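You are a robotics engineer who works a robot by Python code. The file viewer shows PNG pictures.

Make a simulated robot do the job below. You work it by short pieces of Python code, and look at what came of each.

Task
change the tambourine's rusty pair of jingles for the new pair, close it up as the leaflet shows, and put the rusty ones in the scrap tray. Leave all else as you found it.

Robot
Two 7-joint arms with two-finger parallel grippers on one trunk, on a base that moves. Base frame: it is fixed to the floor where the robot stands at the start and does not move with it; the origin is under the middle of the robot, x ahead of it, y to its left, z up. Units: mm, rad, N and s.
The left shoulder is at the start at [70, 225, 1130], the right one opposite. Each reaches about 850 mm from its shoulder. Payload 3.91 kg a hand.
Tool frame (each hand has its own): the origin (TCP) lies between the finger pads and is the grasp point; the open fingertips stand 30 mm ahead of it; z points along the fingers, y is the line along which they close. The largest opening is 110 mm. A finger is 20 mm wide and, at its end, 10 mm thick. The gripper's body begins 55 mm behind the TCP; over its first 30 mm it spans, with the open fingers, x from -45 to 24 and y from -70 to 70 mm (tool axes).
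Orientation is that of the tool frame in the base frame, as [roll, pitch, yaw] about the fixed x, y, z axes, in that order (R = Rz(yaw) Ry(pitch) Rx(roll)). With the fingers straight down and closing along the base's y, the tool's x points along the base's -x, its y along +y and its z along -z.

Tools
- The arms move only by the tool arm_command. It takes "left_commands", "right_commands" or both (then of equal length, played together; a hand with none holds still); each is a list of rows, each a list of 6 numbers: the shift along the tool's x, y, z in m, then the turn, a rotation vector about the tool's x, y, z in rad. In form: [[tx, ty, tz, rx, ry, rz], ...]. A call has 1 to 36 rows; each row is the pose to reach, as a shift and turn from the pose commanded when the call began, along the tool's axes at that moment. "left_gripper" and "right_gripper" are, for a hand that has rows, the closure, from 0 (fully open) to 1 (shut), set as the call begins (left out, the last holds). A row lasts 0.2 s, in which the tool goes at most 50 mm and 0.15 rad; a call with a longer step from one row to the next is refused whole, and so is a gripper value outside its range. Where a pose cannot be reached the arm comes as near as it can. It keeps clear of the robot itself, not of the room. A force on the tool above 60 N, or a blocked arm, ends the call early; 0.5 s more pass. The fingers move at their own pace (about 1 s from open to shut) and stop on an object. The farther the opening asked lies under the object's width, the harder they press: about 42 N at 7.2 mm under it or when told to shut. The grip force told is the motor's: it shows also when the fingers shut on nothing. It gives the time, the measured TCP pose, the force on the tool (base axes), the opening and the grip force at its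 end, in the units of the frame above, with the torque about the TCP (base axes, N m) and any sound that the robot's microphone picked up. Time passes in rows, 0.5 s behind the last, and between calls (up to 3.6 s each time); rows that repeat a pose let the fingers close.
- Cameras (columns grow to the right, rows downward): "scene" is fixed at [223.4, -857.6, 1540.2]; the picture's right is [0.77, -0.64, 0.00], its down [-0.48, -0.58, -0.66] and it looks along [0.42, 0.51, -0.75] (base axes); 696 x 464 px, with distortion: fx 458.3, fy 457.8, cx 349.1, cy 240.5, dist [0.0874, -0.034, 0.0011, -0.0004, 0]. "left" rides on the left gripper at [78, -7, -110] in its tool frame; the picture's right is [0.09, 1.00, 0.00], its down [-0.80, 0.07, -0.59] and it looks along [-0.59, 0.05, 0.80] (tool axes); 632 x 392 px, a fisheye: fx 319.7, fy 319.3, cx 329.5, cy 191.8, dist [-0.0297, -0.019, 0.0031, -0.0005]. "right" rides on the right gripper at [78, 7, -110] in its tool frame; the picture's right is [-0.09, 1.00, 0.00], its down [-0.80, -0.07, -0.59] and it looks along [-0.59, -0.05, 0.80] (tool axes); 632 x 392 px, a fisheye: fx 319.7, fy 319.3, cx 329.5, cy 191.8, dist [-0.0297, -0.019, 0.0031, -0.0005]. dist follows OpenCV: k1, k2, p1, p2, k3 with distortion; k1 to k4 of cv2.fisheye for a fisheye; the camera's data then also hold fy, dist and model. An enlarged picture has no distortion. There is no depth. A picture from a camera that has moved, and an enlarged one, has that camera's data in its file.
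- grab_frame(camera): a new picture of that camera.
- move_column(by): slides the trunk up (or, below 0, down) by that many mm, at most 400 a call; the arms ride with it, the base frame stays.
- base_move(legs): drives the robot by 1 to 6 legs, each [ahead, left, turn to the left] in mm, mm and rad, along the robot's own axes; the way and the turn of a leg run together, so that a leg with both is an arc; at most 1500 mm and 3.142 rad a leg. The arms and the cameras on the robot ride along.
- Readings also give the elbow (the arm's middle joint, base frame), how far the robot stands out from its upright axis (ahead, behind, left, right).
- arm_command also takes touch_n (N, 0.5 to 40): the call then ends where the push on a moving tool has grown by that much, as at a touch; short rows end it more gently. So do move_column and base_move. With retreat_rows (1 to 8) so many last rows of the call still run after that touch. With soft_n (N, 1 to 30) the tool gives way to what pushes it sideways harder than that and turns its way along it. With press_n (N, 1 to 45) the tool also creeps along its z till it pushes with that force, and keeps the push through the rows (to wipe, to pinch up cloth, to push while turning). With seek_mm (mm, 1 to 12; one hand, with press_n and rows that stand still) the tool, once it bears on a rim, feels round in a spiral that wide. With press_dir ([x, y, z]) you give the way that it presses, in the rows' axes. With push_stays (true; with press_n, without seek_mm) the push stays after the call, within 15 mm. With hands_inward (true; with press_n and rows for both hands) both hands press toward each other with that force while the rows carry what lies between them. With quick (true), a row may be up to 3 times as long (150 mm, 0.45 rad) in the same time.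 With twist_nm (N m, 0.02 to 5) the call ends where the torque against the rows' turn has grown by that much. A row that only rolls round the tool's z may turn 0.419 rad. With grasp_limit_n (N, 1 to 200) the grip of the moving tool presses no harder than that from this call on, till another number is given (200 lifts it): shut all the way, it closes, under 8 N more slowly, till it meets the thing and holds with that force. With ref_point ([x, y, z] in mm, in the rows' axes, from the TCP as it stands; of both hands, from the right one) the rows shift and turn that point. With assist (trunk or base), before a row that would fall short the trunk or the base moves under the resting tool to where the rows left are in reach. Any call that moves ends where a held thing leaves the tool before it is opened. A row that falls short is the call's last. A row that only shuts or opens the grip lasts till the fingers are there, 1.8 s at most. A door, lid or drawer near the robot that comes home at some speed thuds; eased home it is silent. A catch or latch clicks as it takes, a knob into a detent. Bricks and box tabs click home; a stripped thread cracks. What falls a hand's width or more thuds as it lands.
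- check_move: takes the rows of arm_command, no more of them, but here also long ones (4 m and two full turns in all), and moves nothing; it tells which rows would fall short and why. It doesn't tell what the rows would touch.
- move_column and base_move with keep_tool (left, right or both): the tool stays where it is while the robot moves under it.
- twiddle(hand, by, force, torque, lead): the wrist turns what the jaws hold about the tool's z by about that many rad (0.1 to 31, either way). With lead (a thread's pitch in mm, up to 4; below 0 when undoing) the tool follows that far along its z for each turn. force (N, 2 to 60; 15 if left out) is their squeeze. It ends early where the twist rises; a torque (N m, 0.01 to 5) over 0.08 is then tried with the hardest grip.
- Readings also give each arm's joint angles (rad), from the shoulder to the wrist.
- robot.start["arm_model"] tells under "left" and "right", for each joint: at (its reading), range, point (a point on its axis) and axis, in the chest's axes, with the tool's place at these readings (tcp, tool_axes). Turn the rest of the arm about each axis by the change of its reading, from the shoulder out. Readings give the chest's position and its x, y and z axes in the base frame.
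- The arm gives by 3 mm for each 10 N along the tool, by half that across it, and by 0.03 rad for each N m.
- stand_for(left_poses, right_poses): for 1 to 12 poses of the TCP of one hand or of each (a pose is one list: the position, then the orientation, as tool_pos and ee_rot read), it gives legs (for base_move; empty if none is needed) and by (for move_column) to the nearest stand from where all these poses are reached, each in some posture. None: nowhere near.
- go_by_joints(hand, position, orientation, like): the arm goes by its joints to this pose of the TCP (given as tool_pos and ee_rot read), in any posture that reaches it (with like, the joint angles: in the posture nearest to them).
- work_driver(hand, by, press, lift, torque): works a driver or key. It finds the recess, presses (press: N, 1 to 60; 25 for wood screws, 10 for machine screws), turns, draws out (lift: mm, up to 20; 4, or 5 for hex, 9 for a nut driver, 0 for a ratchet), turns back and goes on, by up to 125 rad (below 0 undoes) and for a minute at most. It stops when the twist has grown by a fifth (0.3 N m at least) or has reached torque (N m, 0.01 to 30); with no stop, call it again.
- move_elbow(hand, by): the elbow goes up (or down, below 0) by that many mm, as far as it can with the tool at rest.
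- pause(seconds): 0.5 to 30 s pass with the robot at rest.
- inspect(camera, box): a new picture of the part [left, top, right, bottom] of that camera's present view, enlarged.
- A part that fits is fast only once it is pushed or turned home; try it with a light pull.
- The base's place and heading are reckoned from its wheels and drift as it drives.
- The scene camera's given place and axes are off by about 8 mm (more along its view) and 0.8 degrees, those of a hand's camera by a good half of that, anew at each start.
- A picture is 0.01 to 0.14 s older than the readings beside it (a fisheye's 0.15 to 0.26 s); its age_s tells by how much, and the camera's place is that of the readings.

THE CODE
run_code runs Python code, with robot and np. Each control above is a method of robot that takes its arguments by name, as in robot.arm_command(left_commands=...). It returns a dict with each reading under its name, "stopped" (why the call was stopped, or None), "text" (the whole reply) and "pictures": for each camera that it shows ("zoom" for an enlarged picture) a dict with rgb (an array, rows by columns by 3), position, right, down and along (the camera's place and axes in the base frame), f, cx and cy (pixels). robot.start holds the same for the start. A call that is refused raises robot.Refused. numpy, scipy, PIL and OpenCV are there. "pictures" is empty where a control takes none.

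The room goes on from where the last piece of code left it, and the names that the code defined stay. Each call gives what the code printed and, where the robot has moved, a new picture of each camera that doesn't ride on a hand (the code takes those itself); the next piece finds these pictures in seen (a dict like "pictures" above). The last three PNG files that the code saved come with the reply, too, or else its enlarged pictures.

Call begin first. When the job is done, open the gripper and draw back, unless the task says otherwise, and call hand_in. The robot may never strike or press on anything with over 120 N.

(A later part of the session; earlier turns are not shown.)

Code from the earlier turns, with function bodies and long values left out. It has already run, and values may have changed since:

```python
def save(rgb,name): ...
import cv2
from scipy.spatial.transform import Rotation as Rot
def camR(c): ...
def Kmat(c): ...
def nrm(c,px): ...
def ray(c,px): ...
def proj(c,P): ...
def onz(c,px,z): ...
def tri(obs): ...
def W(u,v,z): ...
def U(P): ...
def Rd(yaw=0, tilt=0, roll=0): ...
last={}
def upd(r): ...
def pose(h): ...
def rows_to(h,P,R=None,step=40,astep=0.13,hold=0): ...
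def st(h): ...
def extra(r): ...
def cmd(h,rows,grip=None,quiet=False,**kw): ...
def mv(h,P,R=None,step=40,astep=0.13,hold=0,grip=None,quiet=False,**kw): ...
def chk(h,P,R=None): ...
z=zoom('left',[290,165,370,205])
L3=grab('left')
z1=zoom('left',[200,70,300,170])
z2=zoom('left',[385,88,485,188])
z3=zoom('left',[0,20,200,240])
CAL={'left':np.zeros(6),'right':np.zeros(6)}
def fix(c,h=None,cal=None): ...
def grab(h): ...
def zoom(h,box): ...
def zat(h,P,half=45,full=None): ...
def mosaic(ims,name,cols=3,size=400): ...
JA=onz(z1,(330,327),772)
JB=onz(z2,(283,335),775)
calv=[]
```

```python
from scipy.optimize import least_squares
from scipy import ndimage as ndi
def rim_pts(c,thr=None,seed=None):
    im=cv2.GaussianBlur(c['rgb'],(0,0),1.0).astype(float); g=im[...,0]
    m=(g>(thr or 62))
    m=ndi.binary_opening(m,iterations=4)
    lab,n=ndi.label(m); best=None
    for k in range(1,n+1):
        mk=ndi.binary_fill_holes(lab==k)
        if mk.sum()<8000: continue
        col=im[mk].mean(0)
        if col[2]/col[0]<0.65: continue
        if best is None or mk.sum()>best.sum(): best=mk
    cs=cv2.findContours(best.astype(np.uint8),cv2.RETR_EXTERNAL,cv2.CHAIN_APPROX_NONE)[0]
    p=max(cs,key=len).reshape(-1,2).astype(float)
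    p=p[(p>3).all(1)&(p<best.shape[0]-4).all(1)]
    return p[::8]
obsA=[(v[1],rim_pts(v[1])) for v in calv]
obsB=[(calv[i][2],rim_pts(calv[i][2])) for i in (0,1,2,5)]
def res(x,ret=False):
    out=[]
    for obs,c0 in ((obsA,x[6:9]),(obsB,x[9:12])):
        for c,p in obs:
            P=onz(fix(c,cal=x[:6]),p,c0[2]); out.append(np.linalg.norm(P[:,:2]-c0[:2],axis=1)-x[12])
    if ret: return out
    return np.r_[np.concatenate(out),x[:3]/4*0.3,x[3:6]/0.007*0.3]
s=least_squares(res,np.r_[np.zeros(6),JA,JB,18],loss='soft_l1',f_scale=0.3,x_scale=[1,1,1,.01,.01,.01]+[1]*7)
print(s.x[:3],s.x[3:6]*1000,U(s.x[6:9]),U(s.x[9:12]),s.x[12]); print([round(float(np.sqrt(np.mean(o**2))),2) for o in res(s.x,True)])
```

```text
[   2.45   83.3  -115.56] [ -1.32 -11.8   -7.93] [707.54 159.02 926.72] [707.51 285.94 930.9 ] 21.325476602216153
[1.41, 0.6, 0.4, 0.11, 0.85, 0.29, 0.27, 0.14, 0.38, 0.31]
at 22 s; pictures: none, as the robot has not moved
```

```python
JA=W(707.5,159,772);JB=W(707.5,286,776)
def look_pose(T,R,dist=190,xo=20,yo=0):
    # TCP so that T is at tool coords (xo,yo,dist-110)
    return np.array(T)-R@np.array([xo,yo,dist-110])
JM=(JA+JB)/2
for (T,yaw,tl,rl,d) in [(JM,-1.57,0.0,0.45,230),(JM,-1.57,0.0,-0.45,230),(JM,0,-0.6,0,240),(JM,0,0.25,0,220),(JA,0,-0.3,0.45,220),(JB,0,-0.3,-0.45,220)]:
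    R=Rd(yaw,tl,rl); P=look_pose(T,R,d,10)
    t=chk('left',P,R); print(U(P),t)
    if 'every row' not in t: continue
    mv('left',P,R,hold=3)
    f=grab('left'); calv.append((f,zat('left',JA,45,f),zat('left',JB,45,f)))
mosaic([c[0] for c in calv[6:]],'a.png'); mosaic([c[1] for c in calv[6:]]+[c[2] for c in calv[6:]],'b.png',4,300)
```

```text
[759.7  212.54 882.05] left hand would fall short: row 11, 12 (row 11: joint 3, 5 at its end (1 is at the shoulder); short by 6.0 mm and 0.07 rad; the last pose is in reach with the trunk moved by 150.0 mm; with assist the robot looks for a place from which the rows are in reach)
[655.31 212.46 882.05] every row is in reach
left uvz [655.6  212.28 881.5 ] zaxis [0.437, 0.003, -0.899] yaw -1.564 F [-0.75  0.66  0.2 ] M [ 0.02 -0.03  0.02] w 109.8 g 0.1 t 25.2  left joints allow a turn about the tool's z of: [4.014, -2.094]
[642.35 222.5  886.94] every row is in reach
left uvz [643.15 222.31 887.6 ] zaxis [0.565, -0.003, -0.825] yaw -0.005 F [0.49 0.61 0.1 ] M [-0.02 -0.01  0.01] w 109.8 g 0.1 t 28.5  left joints allow a turn about the tool's z of: [5.411, -0.524]
[744.4  222.5  878.11] every row is in reach
left uvz [742.88 223.64 877.2 ] zaxis [-0.25, 0.002, -0.968] yaw -0.001 F [-0.14  0.69 -1.2 ] M [ 0.01 -0.01  0.  ] w 109.8 g 0.0 t 31.4  left joints allow a turn about the tool's z of: [5.236, -0.873]
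[687.78 206.85 869.58] every row is in reach
left uvz [688.24 206.24 870.  ] zaxis [0.267, -0.431, -0.862] yaw 0.003 F [ 0.57 -0.29  0.9 ] M [0.02 0.01 0.01] w 109.8 g 0.0 t 34.1  left joints allow a turn about the tool's z of: [5.236, -0.873]
[687.78 238.15 873.58] every row is in reach
left uvz [686.95 236.8  872.2 ] zaxis [0.27, 0.431, -0.861] yaw -0.002 F [-0.49  0.41  0.1 ] M [-0.02  0.01 -0.01] w 109.8 g 0.1 t 36.4  left joints allow a turn about the tool's z of: [5.76, -0.175]
at 36 s; pictures: scene, a.png, b.png
```

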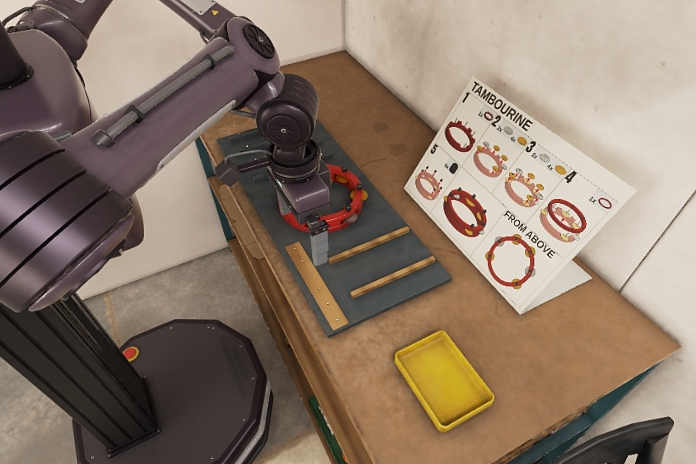

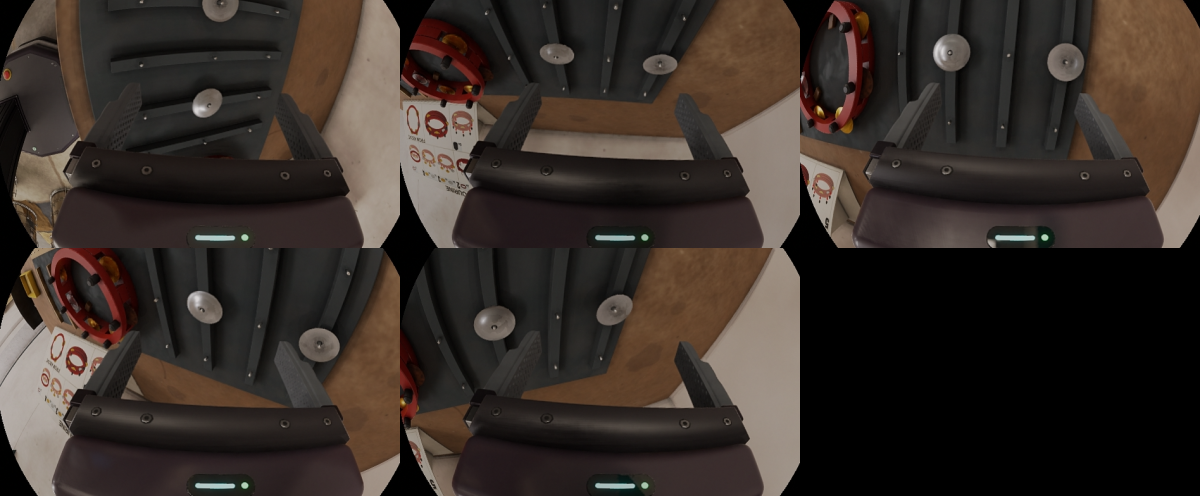

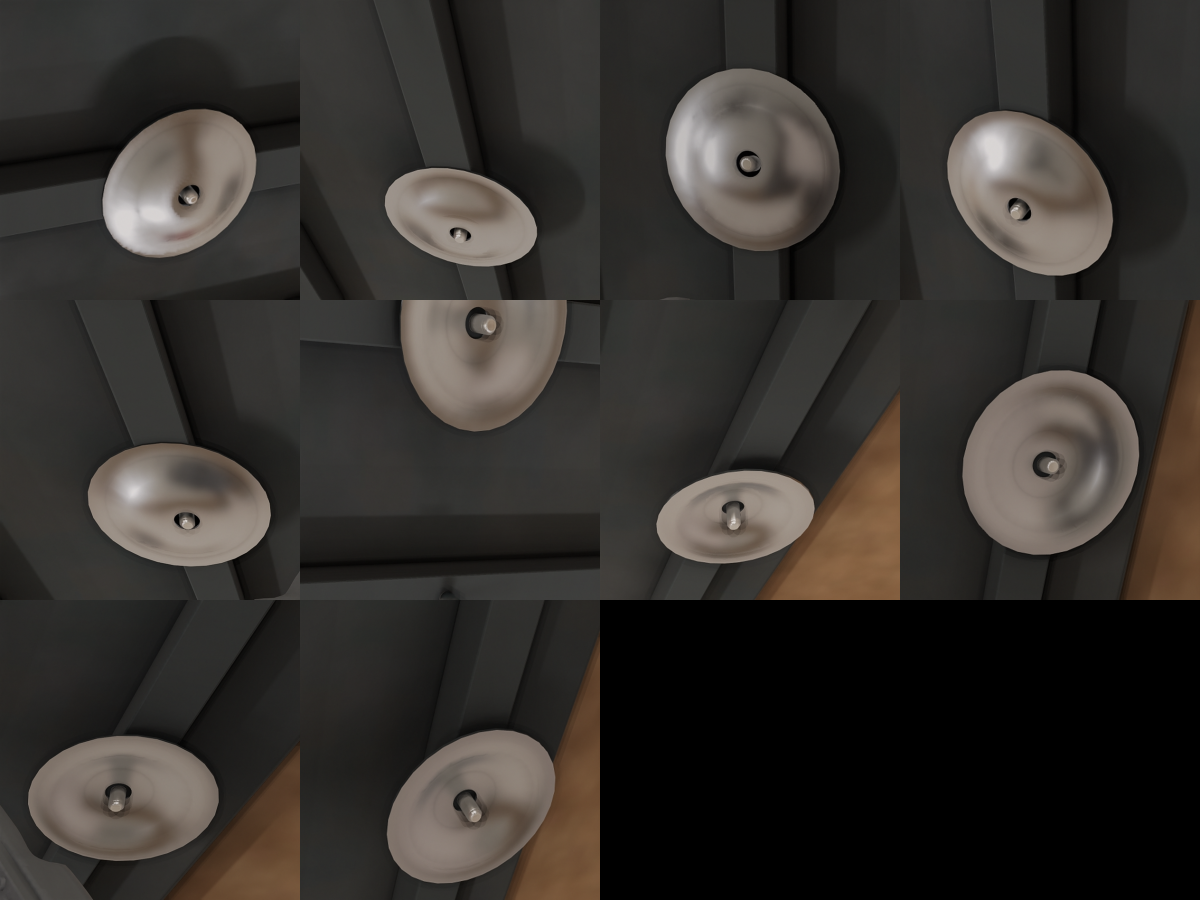

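```python
def ell_pts(c,thr=62):
    p=rim_pts(c,thr)
    # robust: convex hull points + ellipse inliers
    hull=cv2.convexHull(p.astype(np.float32)).reshape(-1,2)
    e=cv2.fitEllipse(hull); 
    (cx,cy),(a,b),an=e; t=np.deg2rad(an); q=(p-[cx,cy])@np.array([[np.cos(t),-np.sin(t)],[np.sin(t),np.cos(t)]])
    d=(np.hypot(q[:,0]/(a/2),q[:,1]/(b/2))-1)*(a+b)/4
    return p[np.abs(d)<3]
obsA=[(v[1],ell_pts(v[1])) for v in calv]
obsB=[(calv[i][2],ell_pts(calv[i][2])) for i in (0,1,2,5,6,7,8,9,10)]
def res(x,ret=False):
    out=[]
    for obs,c0 in ((obsA,x[6:9]),(obsB,x[9:12])):
        for c,p in obs:
            P=onz(fix(c,cal=x[:6]),p,c0[2]); out.append((np.linalg.norm(P[:,:2]-c0[:2],axis=1)-x[12]))
    if ret: return out
    return np.r_[np.concatenate([o/np.sqrt(len(o)) for o in out]),x[:3]/4*0.2,x[3:6]/0.007*0.2]
s=least_squares(res,np.r_[np.zeros(6),JA,JB,21],x_scale=[1,1,1,.01,.01,.01]+[1]*7)
print(s.x[:3],s.x[3:6]*1000,U(s.x[6:9]),U(s.x[9:12]),s.x[12]); print([round(float(np.sqrt(np.mean(o**2))),2) for o in res(s.x,True)])
def circ_fit(P):
    A=np.c_[2*P[:,:2],np.ones(len(P))]; k=np.linalg.lstsq(A,(P[:,:2]**2).sum(1),rcond=None)[0]; return np.r_[k[:2],P[0,2]],np.sqrt(k[2]+k[0]**2+k[1]**2)
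for obs,c0 in ((obsA,s.x[6:9]),(obsB,s.x[9:12])):
    for c,p in obs:
        cc,rr=circ_fit(onz(fix(c,cal=s.x[:6]),p,c0[2])); print(U(cc-c0)[:2],round(rr,2),len(p))
```

```text
[2.91 5.46 5.17] [ 36.54 -19.9    0.07] [706.81 160.15 787.88] [706.07 283.44 795.27] 21.13362374052623
[1.04, 1.12, 0.67, 1.0, 0.91, 1.28, 2.01, 0.87, 1.48, 0.68, 1.96, 2.37, 1.77, 1.12, 1.02, 0.82, 13.92, 1.81, 1.97, 4.07]
[1.23 0.39] 20.76 130
[-1.41 -0.67] 20.75 103
[-0.27  0.04] 20.51 150
[ 0.56 -1.16] 20.72 160
[ 0.42 -0.64] 20.42 133
[-0.84  1.1 ] 20.38 123
[-0.83  2.34] 20.09 112
[ 0.33 -0.7 ] 20.57 95
[-1.97 -0.96] 20.91 124
[-0.37 -0.37] 20.6 122
[2.61 0.31] 20.93 116
[ 2.5 -1.6] 19.93 141
[ 0.66 -2.06] 20.21 110
[ 1.93 -1.71] 20.27 98
[ 1.2  -0.48] 20.64 151
[ 0.52 -0.26] 20.29 83
[-10.2   13.21] 35.69 5
[-0.08 -2.22] 20.19 135
[ 0.75 -1.93] 19.75 120
[-5.05  9.03] 30.59 28
at 36 s; pictures: none, as the robot has not moved
```

```python
obsB=[o for o in obsB if len(o[1])>50]
s=least_squares(res,np.r_[np.zeros(6),JA,JB,21],x_scale=[1,1,1,.01,.01,.01]+[1]*7)
print(s.x[:3],s.x[3:6]*1000,U(s.x[6:9]),U(s.x[9:12]),s.x[12]); print([round(float(np.sqrt(np.mean(o**2))),2) for o in res(s.x,True)])
for obs,c0 in ((obsA,s.x[6:9]),(obsB,s.x[9:12])):
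    for c,p in obs:
        cc,rr=circ_fit(onz(fix(c,cal=s.x[:6]),p,c0[2])); print(U(cc-c0)[:2],round(rr,2),len(p))
```

```text
[-0.04  0.69  0.62] [ 5.92 -6.34  6.59] [706.56 160.18 789.42] [707.54 283.57 794.04] 20.785315698643693
[0.56, 0.54, 0.31, 0.46, 1.09, 0.7, 0.47, 0.45, 1.05, 0.59, 0.44, 0.66, 0.68, 0.44, 0.35, 0.13, 0.83, 0.32]
[0.7  0.32] 20.75 130
[-0.37  0.6 ] 20.71 103
[-0.43  0.02] 20.73 150
[ 0.54 -0.33] 20.78 160
[ 0.81 -1.31] 20.78 133
[0.21 0.92] 20.67 123
[-0.54  0.34] 20.69 112
[ 0.49 -0.19] 20.99 95
[-1.31 -0.73] 20.88 124
[-0.49  0.64] 20.82 122
[ 0.34 -0.44] 20.95 116
[ 0.85 -0.24] 20.59 141
[0.35 0.88] 20.78 110
[-0.19 -0.56] 20.69 98
[0.33 0.38] 20.79 151
[ 0.07 -0.23] 20.73 83
[-0.95 -0.68] 20.75 135
[-0.25  0.37] 20.66 120
at 36 s; pictures: none, as the robot has not moved
```

```python
CAL['left']=s.x[:6].copy(); JA=s.x[6:9].copy(); JB=s.x[9:12].copy()
mv('left',W(700,200,940),Rd(0,0),quiet=True)
TC=W(700,-60,820)
tv=[]
mv('left',W(740,-60,940),Rd(0,0),hold=3)
f=grab('left'); z=zat('left',TC,110,f); tv.append((f,z))
save(f['rgb'],'a.png'); save(z['rgb'],'b.png')
```

```text
left uvz [700.62 200.08 941.7 ] zaxis [0.003, 0.003, -1.0] yaw 0.000 F [-0.33  0.14  0.7 ] M [ 0.01 -0.01 -0.01] w 109.8 g 0.0 t 37.8  left joints allow a turn about the tool's z of: [5.411, -0.524]
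left uvz [743.22 -58.41 940.3 ] zaxis [-0.006, -0.002, -1.0] yaw 0.002 F [-0.    0.51 -0.6 ] M [-0.01 -0.01 -0.01] w 109.8 g 0.0 t 40.9  left joints allow a turn about the tool's z of: [6.109, -0.175]
at 41 s; pictures: scene, a.png, b.png
```

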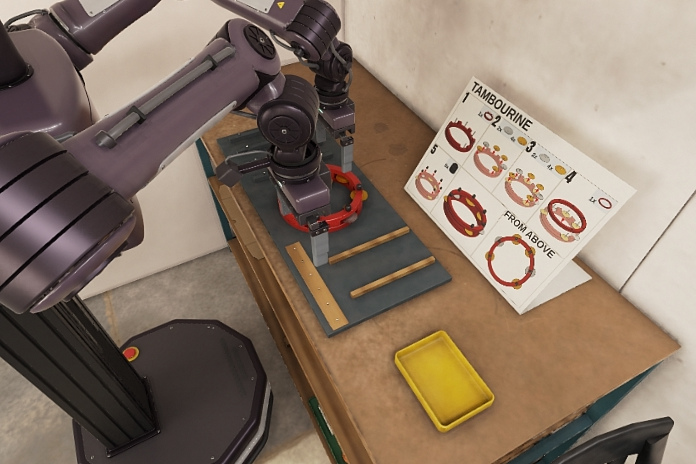

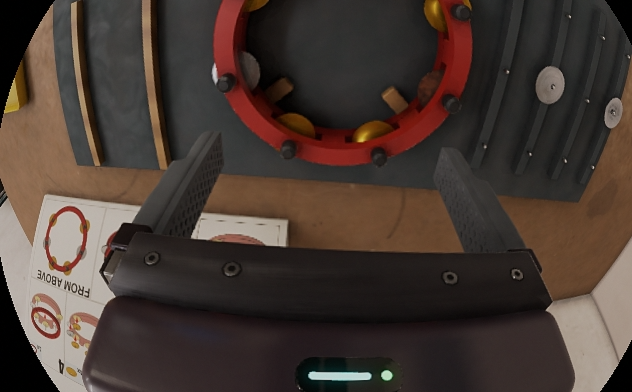

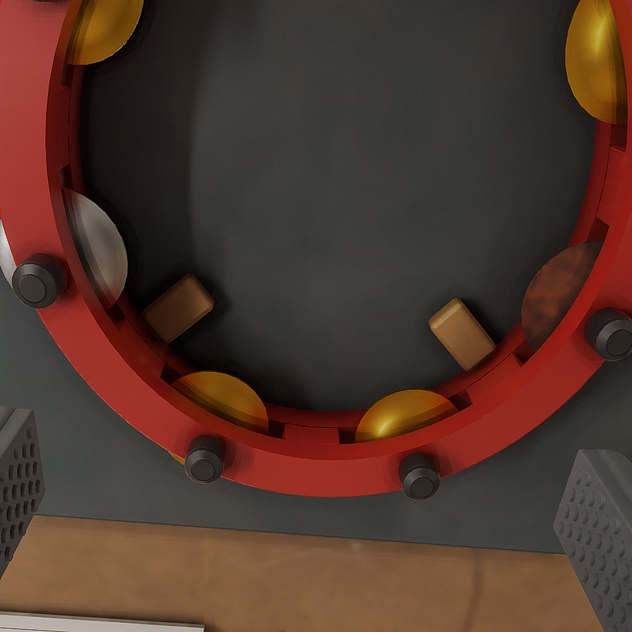

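```python
mv('right',W(520,-450,1040),Rd(0,0),quiet=True)
for (u,v,zz,yaw,tl,rl) in [(690,-60,960,0,0,0),(640,-60,915,0,-0.5,0),(700,-40,930,-1.57,0,0),(700,20,900,-1.57,-0.6,0)]:
    R=Rd(yaw,tl,rl); P=W(u,v,zz)
    t=chk('left',P,R); print(U(P),t)
    if 'every row' not in t: continue
    mv('left',P,R,hold=3)
    f=grab('left'); z=zat('left',TC,130,f); tv.append((f,z))
mosaic([t[1] for t in tv[1:]],'a.png',2,632)
```

```text
right uvz [ 518.21 -448.39 1040.5 ] zaxis [-0.001, 0.002, -1.0] yaw -0.003 F [-1.08 -1.24  0.8 ] M [ 0.02 -0.03 -0.03] w 110.1 g 0.0 t 42.6  right joints allow a turn about the tool's z of: [0.698, -5.236]
[690. -60. 960.] every row is in reach
left uvz [689.71 -62.22 960.1 ] zaxis [0.004, -0.001, -1.0] yaw 0.004 F [-0.35 -0.28 -0.6 ] M [-0.03 -0.03 -0.03] w 109.8 g 0.1 t 43.9  left joints allow a turn about the tool's z of: [6.283, 0.0]
[640. -60. 915.] left hand would fall short: row 2, 3, 4 (row 2: joint 5, 7 at its end (1 is at the shoulder); short by 13.0 mm and 0.087 rad; another posture of the arm reaches the last pose; with assist the robot looks for a place from which the rows are in reach)
[700. -40. 930.] every row is in reach
left uvz [699.   -37.07 930.1 ] zaxis [-0.001, 0.0, -1.0] yaw -1.573 F [ 0.41 -0.53  0.  ] M [-0.02 -0.02 -0.02] w 109.8 g 0.1 t 47.2  left joints allow a turn about the tool's z of: [4.712, -1.745]
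[700.  20. 900.] every row is in reach
left uvz [698.52  19.16 901.8 ] zaxis [-0.001, -0.563, -0.826] yaw -1.576 F [-0.22  0.06  0.3 ] M [0.   0.   0.01] w 109.8 g 0.1 t 49.7  left joints allow a turn about the tool's z of: [4.363, -1.92]
at 50 s; pictures: scene, a.png
```

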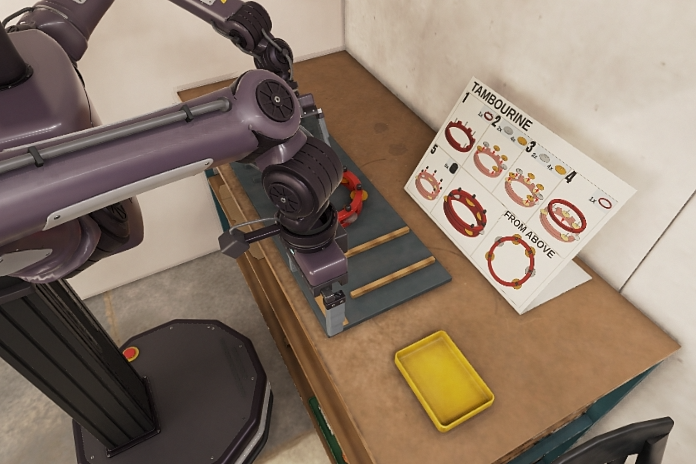

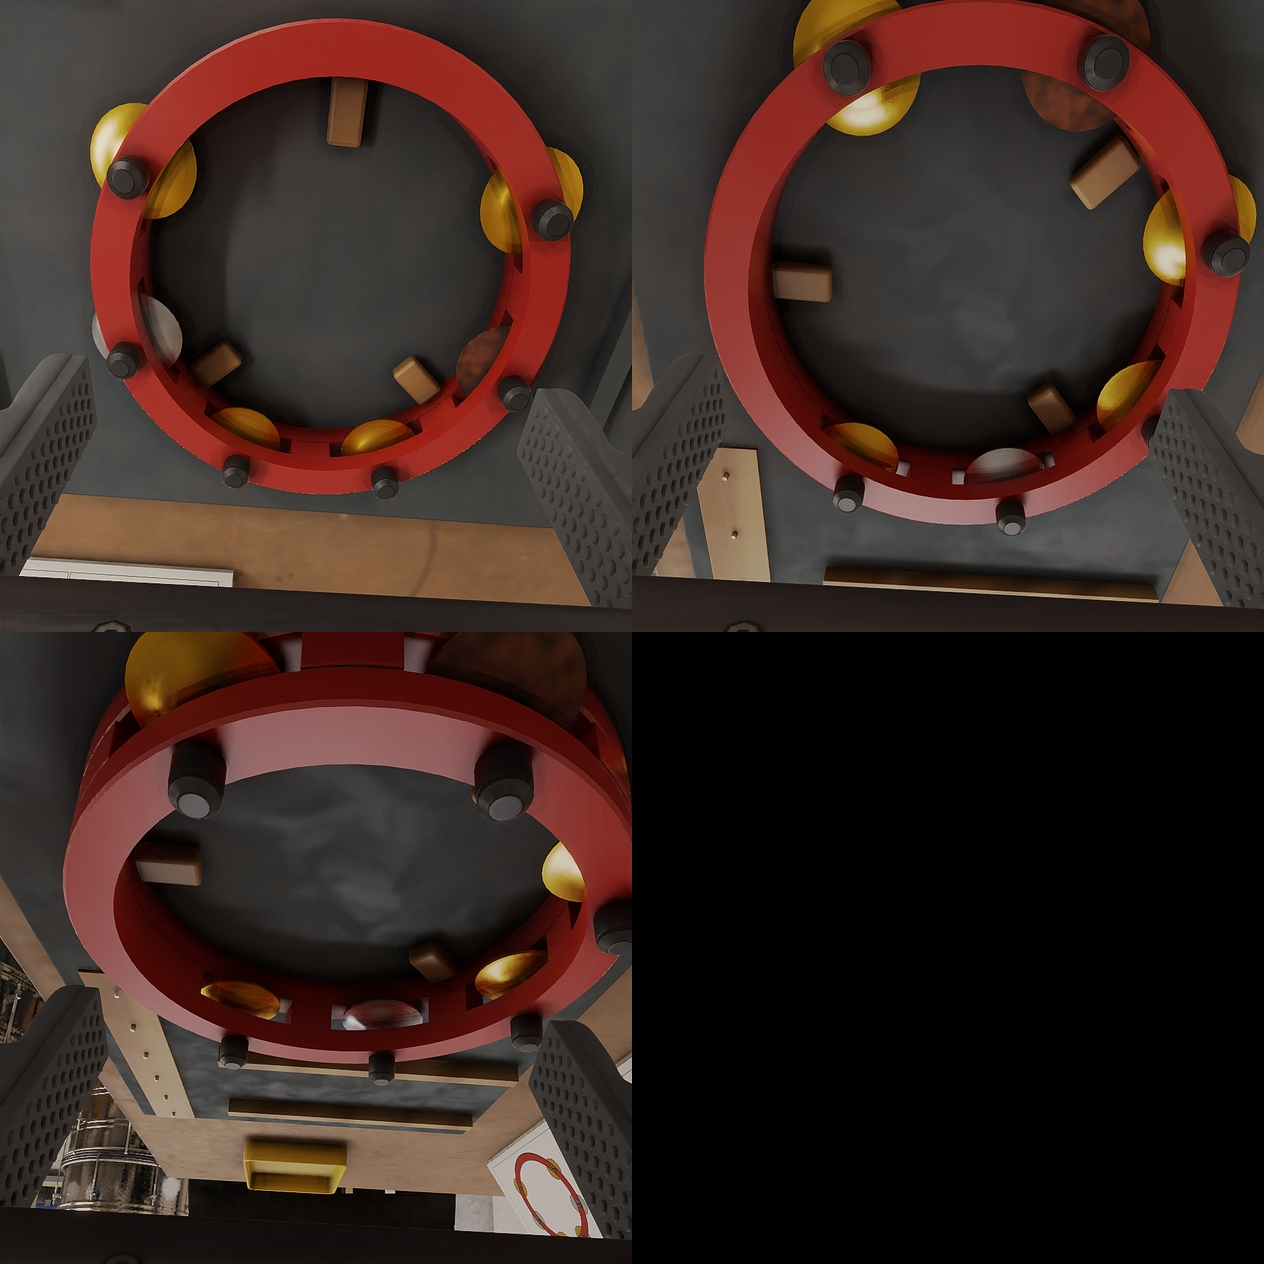

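```python
Z=[fix(t[1]) for t in tv]
o={'A':[(1,(123,177)),(2,(215,501)),(3,(231,427))],
'B':[(0,(33,286)),(1,(120,363)),(2,(379,523)),(3,(381,444))],
'C':[(0,(203,466)),(1,(234,475)),(3,(527,407))],
'D':[(0,(421,483)),(1,(385,486)),(2,(595,258))],
'E':[(0,(614,340)),(1,(516,398)),(2,(475,62)),(3,(505,175))],
'F':[(1,(554,222)),(2,(214,68)),(3,(193,172))]}
caps={}
for k,v in o.items():
    P,e=tri([(Z[i],p) for i,p in v]); caps[k]=P; print(k,U(P),e)
cc,rr=circ_fit(np.array(list(caps.values()))); print(U(cc),rr)
for k,P in caps.items(): d=U(P-cc); print(k,np.degrees(np.arctan2(d[1],d[0])),np.hypot(*d[:2]))
R=Rd(-1.57,-1.05); P=W(730,80,880)
print(chk('left',P,R))
```

```text
A [ 661.57 -133.05  824.59] [0.31, 0.54, 0.3]
B [ 736.75 -140.32  824.91] [1.02, 1.43, 0.93, 0.73]
C [793.1  -90.42 824.91] [1.19, 1.26, 0.43]
D [792.8  -15.35 825.66] [1.17, 1.17, 0.04]
E [738.47  34.8  827.93] [0.56, 1.47, 1.48, 1.87]
F [663.85  27.67 828.07] [1.13, 1.47, 1.06]
[708.43 -52.9  824.59] 92.41347286891947
A -120.3154047706543 92.84325251329379
B -72.05091659137246 91.88898656486379
C -23.898405723688455 92.61133476169844
D 23.994027771990545 92.35063802166128
E 71.09487260308177 92.7026114362112
F 118.95517679041622 92.08023990279052
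every row is in reach
at 50 s; pictures: scene
```

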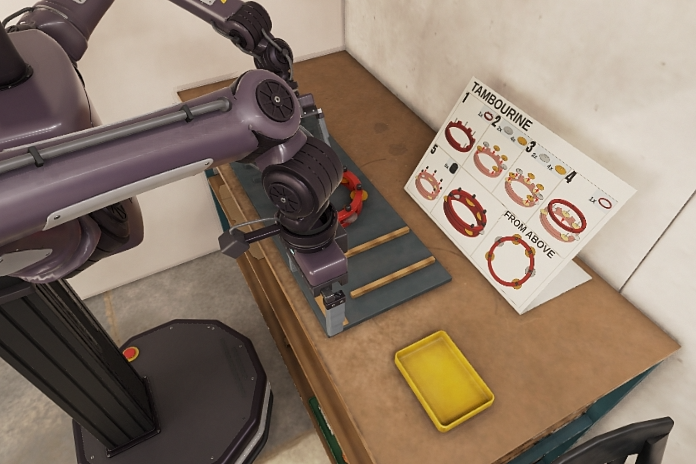

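```python
mv('left',W(715,75,880),Rd(-1.57,-0.95),hold=3)
f=grab('left'); z=zat('left',W(710,35,805),70,f); tv.append((f,z))
z2=zat('left',W(738,35,805),35,f)
save(f['rgb'],'a.png'); save(z['rgb'][::-1,::-1],'b.png'); save(z2['rgb'][::-1,::-1],'c.png')
```

```text
left uvz [716.89  75.02 878.1 ] zaxis [-0.003, -0.813, -0.582] yaw -1.567 F [ 0.43 -0.63 -0.1 ] M [ 0.01  0.04 -0.03] w 109.8 g 0.0 t 51.0  left joints allow a turn about the tool's z of: [4.189, -2.269]
at 51 s; pictures: scene, a.png, b.png, c.png
```

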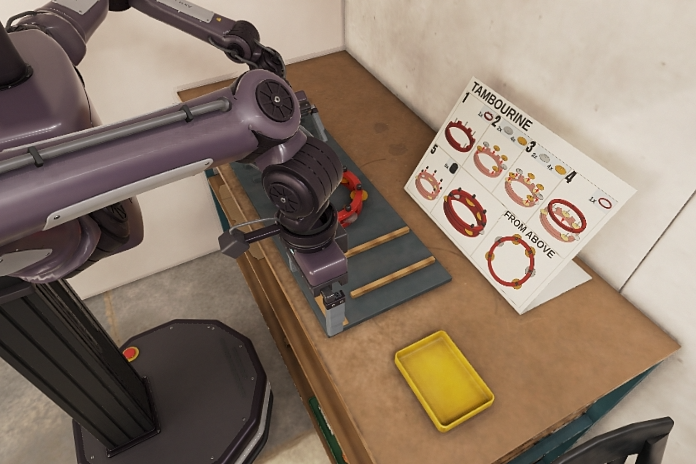

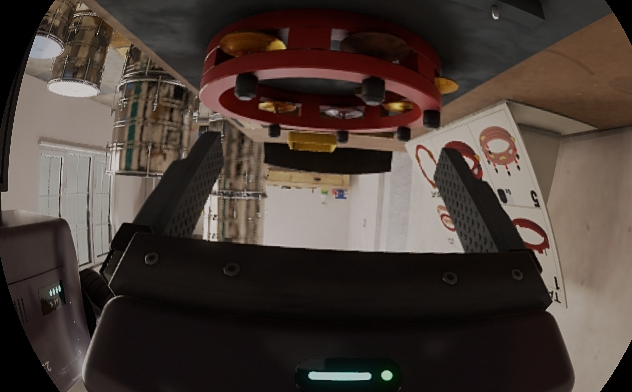

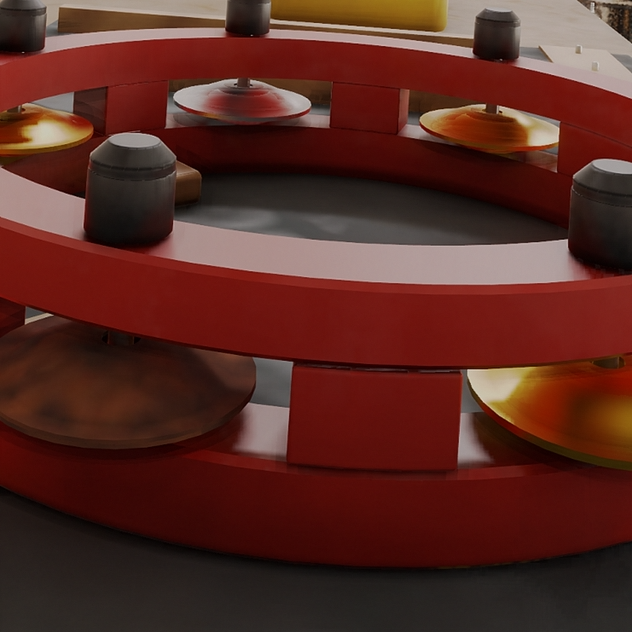

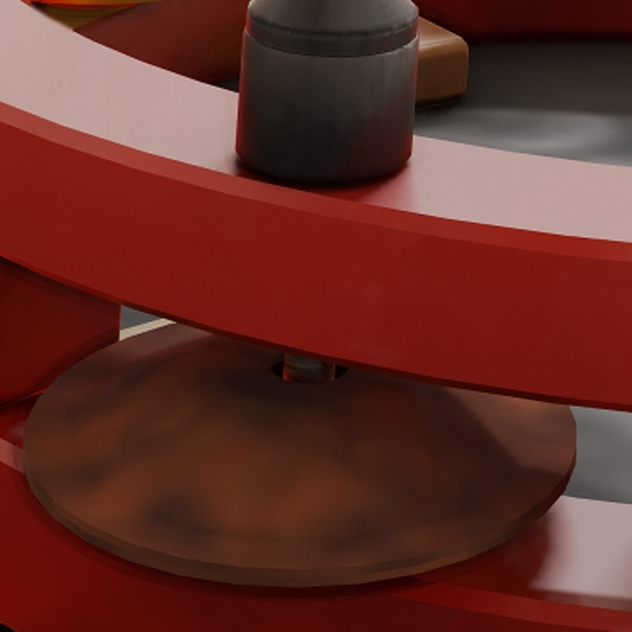

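```python
def oncyl(c,px,C,r,near=True):
    d=ray(c,px); p=np.array(c['position'])-C
    a=d[0]**2+d[1]**2;b=2*(p[0]*d[0]+p[1]*d[1]);k=p[0]**2+p[1]**2-r*r
    t=(-b+(-1 if near else 1)*np.sqrt(b*b-4*a*k))/(2*a); return np.array(c['position'])+t*d
zs=fix(tv[-1][1]); fl=lambda p:(631-p[0],631-p[1])
print('capE',tri([(Z[i],p) for i,p in o['E']]+[(zs,fl((132,140)))]))
print('capF',tri([(Z[i],p) for i,p in o['F']]+[(zs,fl((617,165)))]))
print('capB',tri([(Z[i],p) for i,p in o['B']]+[(zs,fl((250,-6)))]))
print('capA',tri([(Z[i],p) for i,p in o['A']]+[(zs,fl((497,12)))]))
for r_ in (100,102):
  print(r_,[oncyl(zs,fl((375,y)),cc,r_)[2].round(1) for y in (284,295,365,470,568)])
print('cap',[oncyl(zs,fl((130,y)),caps['E'],6)[2].round(1) for y in (170,181,247)], np.linalg.norm(caps['E']-zs['position'])*np.linalg.norm(ray(zs,fl((85,210)))-ray(zs,fl((174,210)))))
def circ(C,r,n=120): t=np.linspace(0,2*np.pi,n,endpoint=False); return np.array(C)+np.c_[r*np.cos(t),r*np.sin(t),0*t]
def draw(c,sets,name=None,flip=False,rad=1):
    im=np.ascontiguousarray(c['rgb']).copy(); cf=fix(c) if c.get('hand') in CAL else c
    cols=[(0,255,0),(0,255,255),(255,255,0),(255,0,255),(255,255,255),(0,128,255)]
    for k,S_ in enumerate(sets):
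        for p in proj(cf,np.atleast_2d(S_)):
            if abs(p).max()<5000: cv2.circle(im,(int(round(p[0]*16)),int(round(p[1]*16))),int(rad*16),cols[k%6],-1,cv2.LINE_AA,4)
    if flip: im=im[::-1,::-1]
    if name: save(im,name)
    return im
for i in (1,2):
    for zt in (812,):
        print([round(float(np.linalg.norm((onz(Z[i],p,zt)-cc)[:2])),1) for p in ([(340,19),(340,77),(91,262),(132,262),(571,262),(528,262),(315,494),(315,470)] if i==1 else [(73,280),(117,280),(340,65),(340,524),(340,499)])])
```

```text
capE (array([ 730.83, -112.64,  828.21]), [0.81, 1.72, 1.53, 1.58, 1.04])
capF (array([ 656.18, -104.79,  828.6 ]), [1.37, 1.51, 0.78, 0.42])
capB (array([ 694.  , -283.62,  825.33]), [1.0, 1.52, 0.99, 0.62, 0.48])
capA (array([ 622.2 , -261.09,  825.98]), [0.82, 0.82, 0.66, 1.08])
100 [np.float64(814.8), np.float64(813.2), np.float64(803.4), np.float64(788.6), np.float64(774.8)]
102 [np.float64(815.6), np.float64(814.0), np.float64(804.3), np.float64(789.7), np.float64(776.1)]
cap [np.float64(826.0), np.float64(824.4), np.float64(814.6)] 13.304962961715766
[99.6, 83.3, 100.7, 84.0, 101.6, 84.2, 102.6, 86.9]
[100.3, 84.3, 85.3, 99.8, 84.4]
at 51 s; pictures: none, as the robot has not moved
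```

```python
mv('left',W(690,150,960),Rd(-1.57,-0.3),quiet=True)
mv('left',W(660,230,960),Rd(-1.57,0),quiet=True)
rv=[]
TCn=W(708.4,-53,815)
for (u,v,zz,yaw,tl,rl) in [(600,-270,900,0,0,0),(690,-60,950,0,0,0),(700,-70,940,0.8,0,0),(700,-50,940,1.57,0,0),(700,-130,905,1.57,-0.6,0),(650,-100,915,0.8,-0.5,0),(660,-80,915,1.57,0,-0.4),(690,-70,930,2.5,0,0)]:
    R=Rd(yaw,tl,rl); P=W(u,v,zz)
    t=chk('right',P,R); print(U(P),t)
    if 'every row' not in t: continue
    mv('right',P,R,hold=3)
    f=grab('right'); z=zat('right',TCn if v>-200 else W(600,-270,790),130,f); rv.append((f,z))
mosaic([t[1] for t in rv[:4]],'a.png',2,632);mosaic([t[1] for t in rv[4:]],'b.png',2,632)
```

```text
left uvz [689.29 151.77 960.2 ] zaxis [0.006, -0.299, -0.954] yaw -1.568 F [-0.2  -0.04  0.3 ] M [ 0.03 -0.01  0.02] w 109.8 g 0.1 t 52.7  left joints allow a turn about the tool's z of: [4.014, -2.094]
left uvz [659.26 227.92 959.3 ] zaxis [0.004, -0.003, -1.0] yaw -1.573 F [ 0.39  0.08 -0.6 ] M [ 0.02  0.01 -0.04] w 109.8 g 0.1 t 53.8  left joints allow a turn about the tool's z of: [3.84, -2.094]
[ 600. -270.  900.] every row is in reach
right uvz [ 600.94 -272.14  899.9 ] zaxis [-0.001, -0.001, -1.0] yaw -0.003 F [-0.28  0.35 -0.4 ] M [-0.02  0.02 -0.01] w 110.1 g 0.1 t 56.6  right joints allow a turn about the tool's z of: [0.175, -5.76]
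[690. -60. 950.] right hand would fall short: row 3, 4, 5, 6 (row 3: joint 1, 2 at its end (1 is at the shoulder); short by 11.0 mm and 0.0 rad; another posture of the arm reaches the last pose; with assist the robot looks for a place from which the rows are in reach)
[700. -70. 940.] right hand would fall short: row 4, 5, 6, 7 (row 4: joint 1, 2 at its end (1 is at the shoulder); short by 28.0 mm and 0.087 rad; another posture of the arm reaches the last pose; with assist the robot looks for a place from which the rows are in reach)
[700. -50. 940.] right hand would fall short: row 6, 7, 8, 9, 10, 11, 12, 13 (row 6: joint 1, 2 at its end (1 is at the shoulder); short by 11.0 mm and 0.052 rad; another posture of the arm reaches the last pose; with assist the robot looks for a place from which the rows are in reach)
[ 700. -130.  905.] every row is in reach
right uvz [ 696.94 -128.09  905.5 ] zaxis [0.0, 0.564, -0.826] yaw 1.579 F [ 0.24 -1.18  0.9 ] M [-0.    0.02  0.01] w 110.1 g 0.0 t 59.9  right joints allow a turn about the tool's z of: [1.745, -4.363]
[ 650. -100.  915.] every row is in reach
right uvz [ 651.87 -102.54  917.1 ] zaxis [0.329, 0.345, -0.879] yaw 0.798 F [0.14 0.33 0.1 ] M [-0.01  0.01  0.  ] w 110.1 g 0.1 t 62.0  right joints allow a turn about the tool's z of: [0.698, -5.236]
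[660. -80. 915.] right hand would fall short: row 4, 5, 6, 7, 8, 9 (row 4: joint 1, 2 at its end (1 is at the shoulder); short by 6.0 mm and 0.14 rad; another posture of the arm reaches the last pose; with assist the robot looks for a place from which the rows are in reach)
[690. -70. 930.] right hand would fall short: row 5, 6, 7, 8, 9, 10, 11, 12, 13, 14 (row 5: joint 1, 2 at its end (1 is at the shoulder); short by 3.0 mm and 0.07 rad; another posture of the arm reaches the last pose; with assist the robot looks for a place from which the rows are in reach)
Traceback (most recent call last):
  File "code24", line 12, in <module>
    mosaic([t[1] for t in rv[:4]],'a.png',2,632);mosaic([t[1] for t in rv[4:]],'b.png',2,632)
                                                 ~~~~~~^^^^^^^^^^^^^^^^^^^^^^^^^^^^^^^^^^^^^^
  File "code14", line 21, in mosaic
    hh=max(i.shape[0] for i in ims); rows=(len(ims)+cols-1)//cols
ValueError: max() iterable argument is empty
at 62 s; pictures: scene, a.png
```

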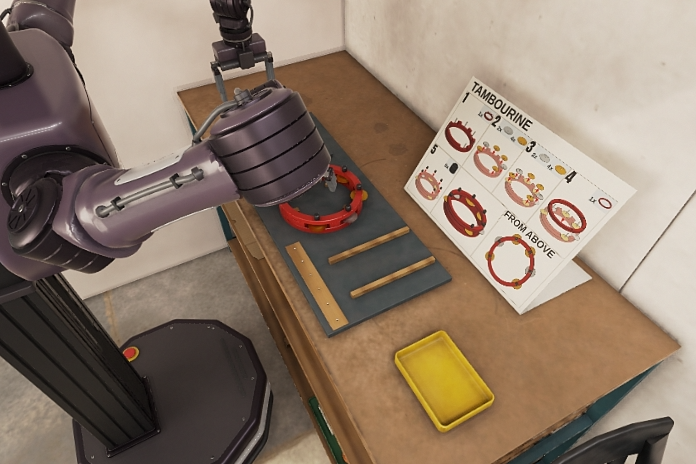

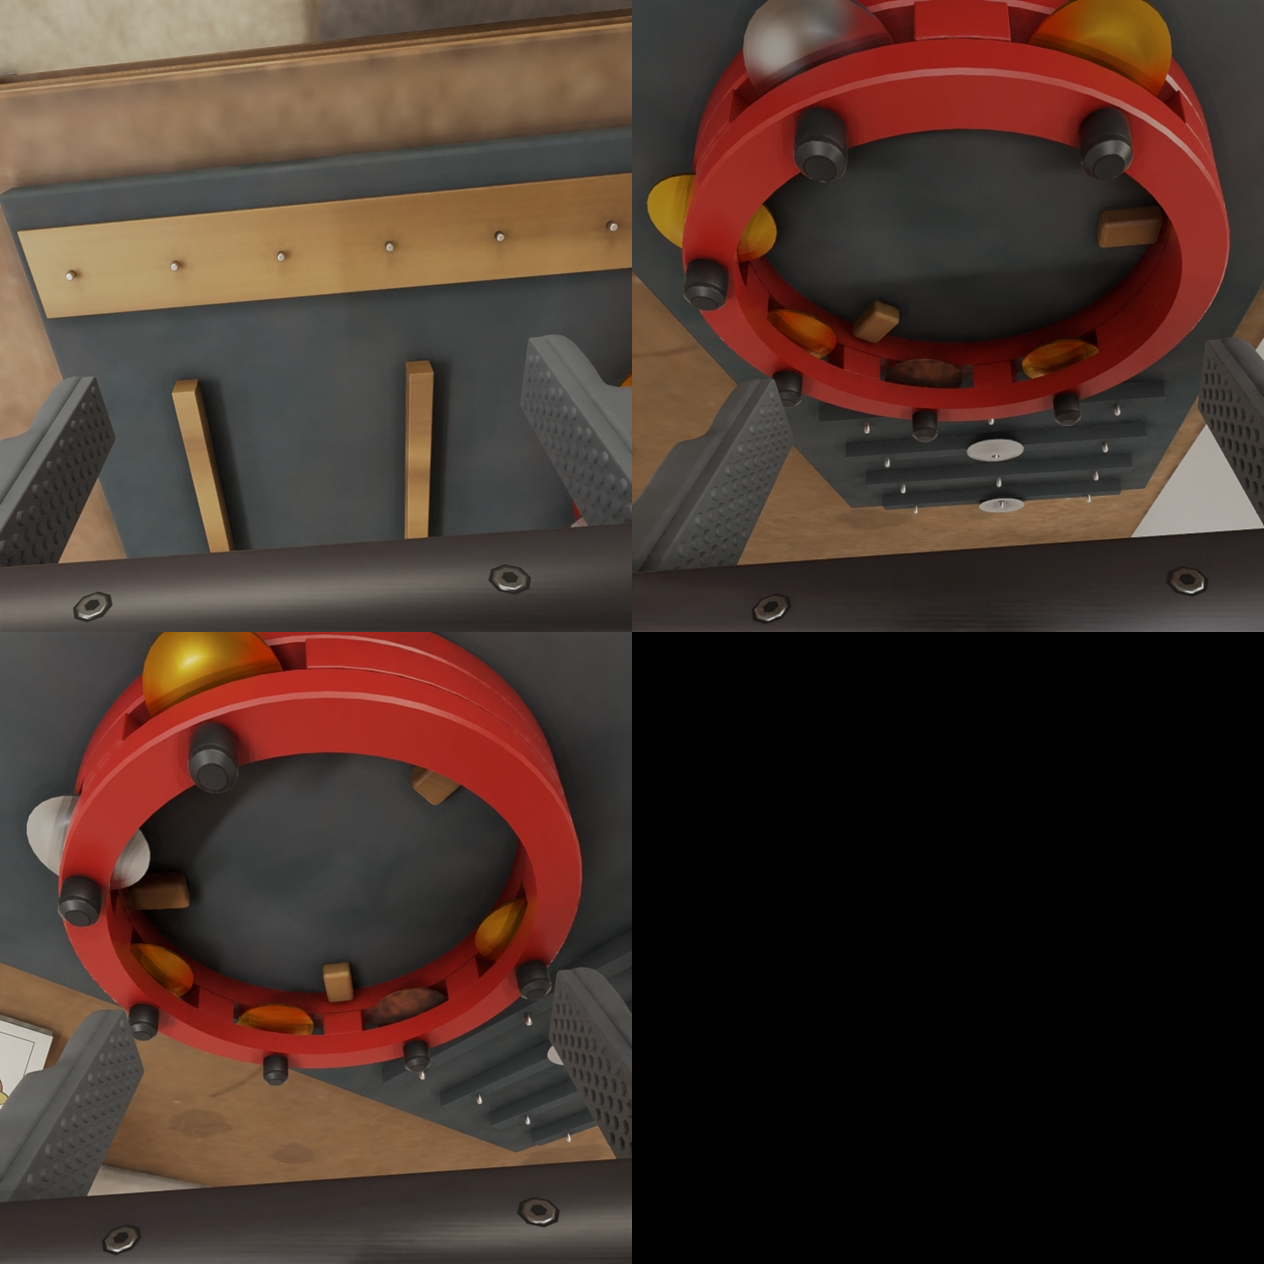

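```python
AM=robot.start['arm_model']
def fk(h,q,full=False):
    m=AM[h]; R=np.eye(3); t=np.zeros(3); pts=[];axs=[]
    for i in range(7):
        a=np.array(m['axis'][i],float); a/=np.linalg.norm(a); p=np.array(m['point'][i],float)
        pts.append(R@p+t); axs.append(R@a)
        Ri=Rot.from_rotvec(a*(q[i]-m['at'][i])).as_matrix(); ti=p-Ri@p
        t=R@ti+t; R=R@Ri
    P=R@np.array(m['tcp'])+t; Rt=R@np.array(m['tool_axes']).T
    return (P,Rt,pts,axs) if full else (P,Rt)
def chest(): return np.array(last['chest position'],float),np.array(last['chest axes'],float).T
for h in ('left','right'):
    c,Rc=chest(); P,Rt=fk(h,last[h+'_joint angles']); p,R=pose(h)
    print(h,last[h+'_joint angles'],c+Rc@P-p,Rot.from_matrix(R.T@Rc@Rt).as_rotvec())
def ik(h,P,R,q0,dz=0,wc=0.02):
    c,Rc=chest(); c=c+[0,0,dz]; Pc=Rc.T@(P-c); Rr=Rc.T@R; rg=np.array(AM[h]['range']); mid=rg.mean(1); half=(rg[:,1]-rg[:,0])/2
    def f(q):
        p,r=fk(h,q); return np.r_[(p-Pc)/10,Rot.from_matrix(r@Rr.T).as_rotvec()*20,wc*5*((q-mid)/half)**5]
    s=least_squares(f,np.clip(q0,rg[:,0]+.01,rg[:,1]-.01),bounds=(rg[:,0],rg[:,1]),max_nfev=60)
    p,r,pts,_=fk(h,s.x,True); marg=np.minimum(s.x-rg[:,0],rg[:,1]-s.x)
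    return s.x,np.linalg.norm(p-Pc),marg.min(),U(c+Rc@pts[3])
qL=np.array([2.07,0.82,-2.26,1.75,-1.2,0.27,2.44])
print(last['chest position'])
for dz in (0,-80):
  for nm,(u,v,z) in dict(A=(661,-133,850),B=(737,-140,850),C=(793,-90,850),S1=(602,-170,815),S6=(602,-371,815),tray=(707,-563,820),H=(616,-53,840),E=(738,35,830)).items():
    q,e,m,el=ik('right',W(u,v,z),Rd(1.0),qL*[1,1,1,1,1,1,.5],dz); print(dz,nm,q,round(e,1),round(m,2),el)
```

```text
left [2.382, 0.925, -2.3, 1.913, -1.377, 0.41, 0.857] [-3.05  1.76  1.43] [-0.  0. -0.]
right [-0.941, 2.548, 0.951, 2.185, -0.71, -0.045, 2.316] [-2.39  2.38  0.2 ] [ 0. -0. -0.]
[192.9, -100.8, 1129.8]
0 A [ 1.94  0.36 -2.08  1.78 -1.13  0.26  1.96] 0.0 0.34 [ 545.32 -373.64 1224.92]
0 B [ 1.89  0.26 -2.11  1.44 -1.15  0.36  1.74] 0.0 0.32 [ 556.84 -346.35 1212.14]
0 C [ 1.81 -0.01 -2.16  1.   -1.18  0.51  1.62] 0.0 0.28 [ 568.23 -264.41 1189.97]
0 S1 [ 1.86  0.53 -2.08  2.02 -1.14  0.07  2.01] 0.0 0.33 [ 533.16 -421.87 1197.11]
0 S6 [ 1.9   1.18 -2.14  2.03 -1.28 -0.    1.38] 0.0 0.19 [ 400.12 -555.58 1162.17]
0 tray [ 1.82  1.07 -2.14  1.2  -1.28  0.24  0.69] 0.0 0.19 [ 429.44 -540.35 1158.6 ]
0 H [ 1.91  0.14 -2.03  1.79 -1.1   0.25  2.19] 0.0 0.36 [ 559.23 -310.35 1222.49]
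0 E [ 1.74 -0.29 -2.1   0.89 -1.2   0.48  1.8 ] 0.0 0.11 [ 554.28 -181.76 1167.98]
-80 A [ 2.17  0.35 -2.11  1.82 -1.13  0.47  1.99] 0.0 0.33 [ 516.55 -372.05 1205.23]
-80 B [ 2.1   0.24 -2.16  1.49 -1.16  0.55  1.77] 0.0 0.3 [ 534.2  -341.35 1190.2 ]
-80 C [ 2.01 -0.03 -2.23  1.05 -1.19  0.7   1.65] 0.0 0.28 [ 550.89 -259.65 1165.38]
-80 S1 [ 2.13  0.53 -2.1   2.09 -1.14  0.3   2.07] 0.0 0.32 [ 505.74 -422.79 1183.2 ]
-80 S6 [ 2.3   1.15 -2.32  2.1  -1.37  0.2   1.43] 0.0 0.1 [ 384.74 -552.03 1131.32]
-80 tray [ 2.12  1.04 -2.35  1.24 -1.38  0.35  0.7 ] 0.0 0.09 [ 421.57 -535.6  1125.08]
-80 H [ 2.15  0.16 -2.01  1.84 -1.09  0.46  2.23] 0.0 0.37 [ 529.77 -314.82 1205.77]
-80 E [ 1.96 -0.29 -2.15  0.98 -1.18  0.69  1.87] 0.0 0.11 [ 539.68 -183.15 1148.65]
at 62 s; pictures: none, as the robot has not moved
```

```python
mv('right',W(640,-150,1000),Rd(0.8,-0.3),quiet=True)
mv('right',W(600,-330,1060),Rd(0.8,0))
q0=np.array(last['right_joint angles'])
q1,e,m,el=ik('right',W(600,-330,1060),Rd(0.8),[1.9,0.6,-2.1,1.9,-1.15,0.2,1.8]); print(q0,q1,e,m,el)
c,Rc=chest()
for t in np.linspace(0,1,11):
    P,R,pts,_=fk('right',q0+(q1-q0)*t,True); print(round(t,1),U(c+Rc@P),U(c+Rc@pts[3]),U(c+Rc@pts[5]))
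```

```text
right uvz [ 639.81 -148.25  998.1 ] zaxis [0.208, 0.211, -0.955] yaw 0.798 F [-0.    0.51  0.1 ] M [-0.02  0.02 -0.01] w 110.1 g 0.0 t 63.2  right joints allow a turn about the tool's z of: [0.698, -5.236]
right uvz [ 597.67 -330.96 1062.7 ] zaxis [0.003, 0.005, -1.0] yaw 0.804 F [ 0.02  0.92 -0.3 ] M [0.03 0.01 0.01] w 110.1 g 0.1 t 64.7  right joints allow a turn about the tool's z of: [1.222, -4.712]
[-0.21  2.38  0.56  2.09 -1.29  0.78  1.73] [ 2.82  0.83 -2.45  2.05 -1.41  0.72  1.69] 0.011769199301849973 0.05267425440433482 [ 354.46 -496.72 1326.38]
0.0 [ 593.43 -329.1  1063.17] [ 334.2  -484.81 1345.39] [ 592.13 -329.92 1253.17]
0.1 [ 582.6  -389.59 1077.35] [ 273.29 -520.05 1316.65] [ 564.01 -413.6  1264.91]
0.2 [ 570.55 -418.76 1069.67] [ 235.29 -548.61 1268.53] [ 538.41 -472.72 1248.99]
0.3 [ 568.6  -415.44 1051.31] [ 225.81 -569.3  1213.99] [ 530.42 -500.56 1216.83]
0.4 [ 576.35 -385.4  1035.12] [ 243.77 -581.43 1167.12] [ 542.91 -496.61 1185.5 ]
0.5 [ 586.13 -340.05 1027.32] [ 281.66 -584.85 1139.74] [ 567.55 -466.58 1167.85]
0.6 [ 591.16 -293.94 1025.95] [ 327.49 -579.97 1138.71] [ 591.94 -421.05 1167.18]
0.7 [ 591.2  -261.58 1025.98] [ 367.67 -567.6  1164.55] [ 607.51 -373.27 1178.82]
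0.8 [ 591.5  -254.25 1026.61] [ 390.13 -548.85 1211.65] [ 612.78 -336.27 1196.67]
0.9 [ 595.99 -277.54 1034.54] [ 386.69 -524.86 1269.79] [ 610.31 -320.16 1219.15]
1.0 [ 600.01 -330.   1060.01] [ 354.46 -496.72 1326.38] [ 600.03 -329.92 1250.02]
at 65 s; pictures: scene
```

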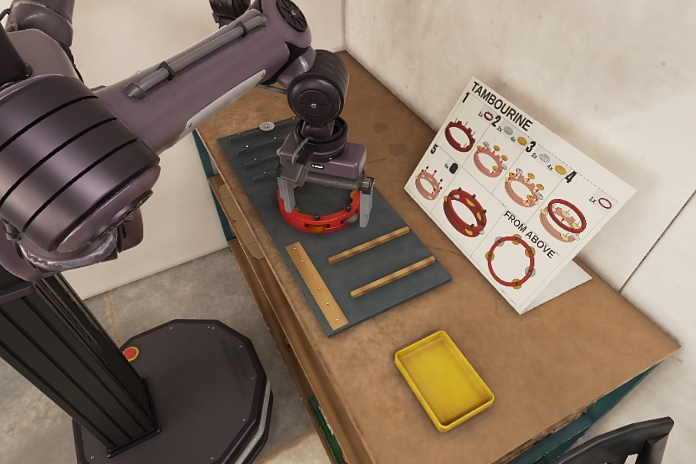

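```python
def eul(R): return [float(x) for x in Rot.from_matrix(R).as_euler('xyz')]
P=W(610,-300,1010);R=Rd(0.8)
q1,e,m,el=ik('right',P,R,[1.9,0.6,-2.1,1.9,-1.15,0.2,1.8]); print(q1,m)
r=upd(robot.go_by_joints(hand='right',position=[float(x) for x in P],orientation=eul(R),like=[float(x) for x in q1])); print(st('right'),extra(r),last['right_joint angles'])
```

```text
[ 2.61  0.83 -2.34  2.09 -1.33  0.59  1.84] 0.13470338215306654
Traceback (most recent call last):
  File "code27", line 5, in <module>
    r=upd(robot.go_by_joints(hand='right',position=[float(x) for x in P],orientation=eul(R),like=[float(x) for x in q1])); print(st('right'),extra(r),last['right_joint angles'])
          ~~~~~~~~~~~~~~~~~~^^^^^^^^^^^^^^^^^^^^^^^^^^^^^^^^^^^^^^^^^^^^^^^^^^^^^^^^^^^^^^^^^^^^^^^^^^^^^^^^^^^^^^^^^^^^
Refused: it found no way there; nothing moved
at 65 s; pictures: scene
```

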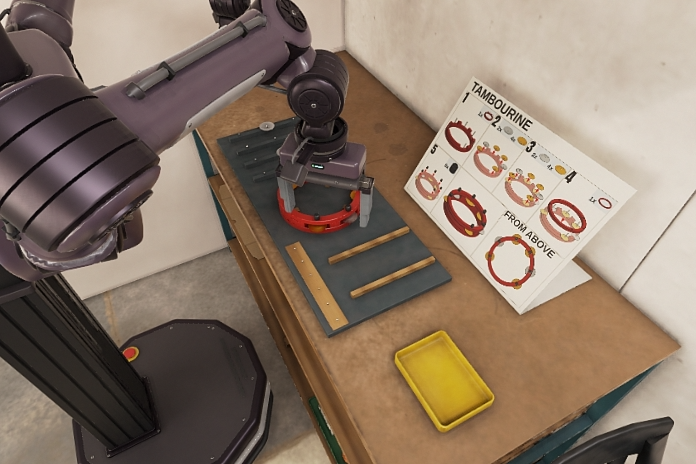

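```python
done=False
for (u,v,z,yaw) in [(600,-330,1060,0.8),(620,-250,1040,0.8),(600,-450,1000,0.8),(680,-200,1020,0.8),(560,-520,1000,0.8)]:
    P=W(u,v,z);R=Rd(yaw)
    q1,e,m,el=ik('right',P,R,[1.9,0.6,-2.1,1.9,-1.15,0.2,1.8]); print(q1,m)
    try:
        r=upd(robot.go_by_joints(hand='right',position=[float(x) for x in P],orientation=eul(R),like=[float(x) for x in q1])); print(st('right'),extra(r),last['right_joint angles']); break
    except robot.Refused as ex: print(ex)
```

```text
[ 2.82  0.83 -2.45  2.05 -1.41  0.72  1.69] 0.05267425440433482
it found no way there; nothing moved
[ 2.61  0.66 -2.26  2.02 -1.28  0.71  1.95] 0.18583519562410733
it found no way there; nothing moved
[ 2.7   1.09 -2.57  1.92 -1.47  0.42  1.39] 2.220446049250313e-16
right uvz [ 599.41 -451.31 1000.2 ] zaxis [0.002, 0.003, -1.0] yaw 0.804 F [-0.29 -0.06  0.2 ] M [-0.01  0.02 -0.03] w 110.1 g 0.0 t 66.2  [-0.093, 2.276, 0.108, 2.016, -1.204, 0.616, 1.403]
at 66 s; pictures: scene
```

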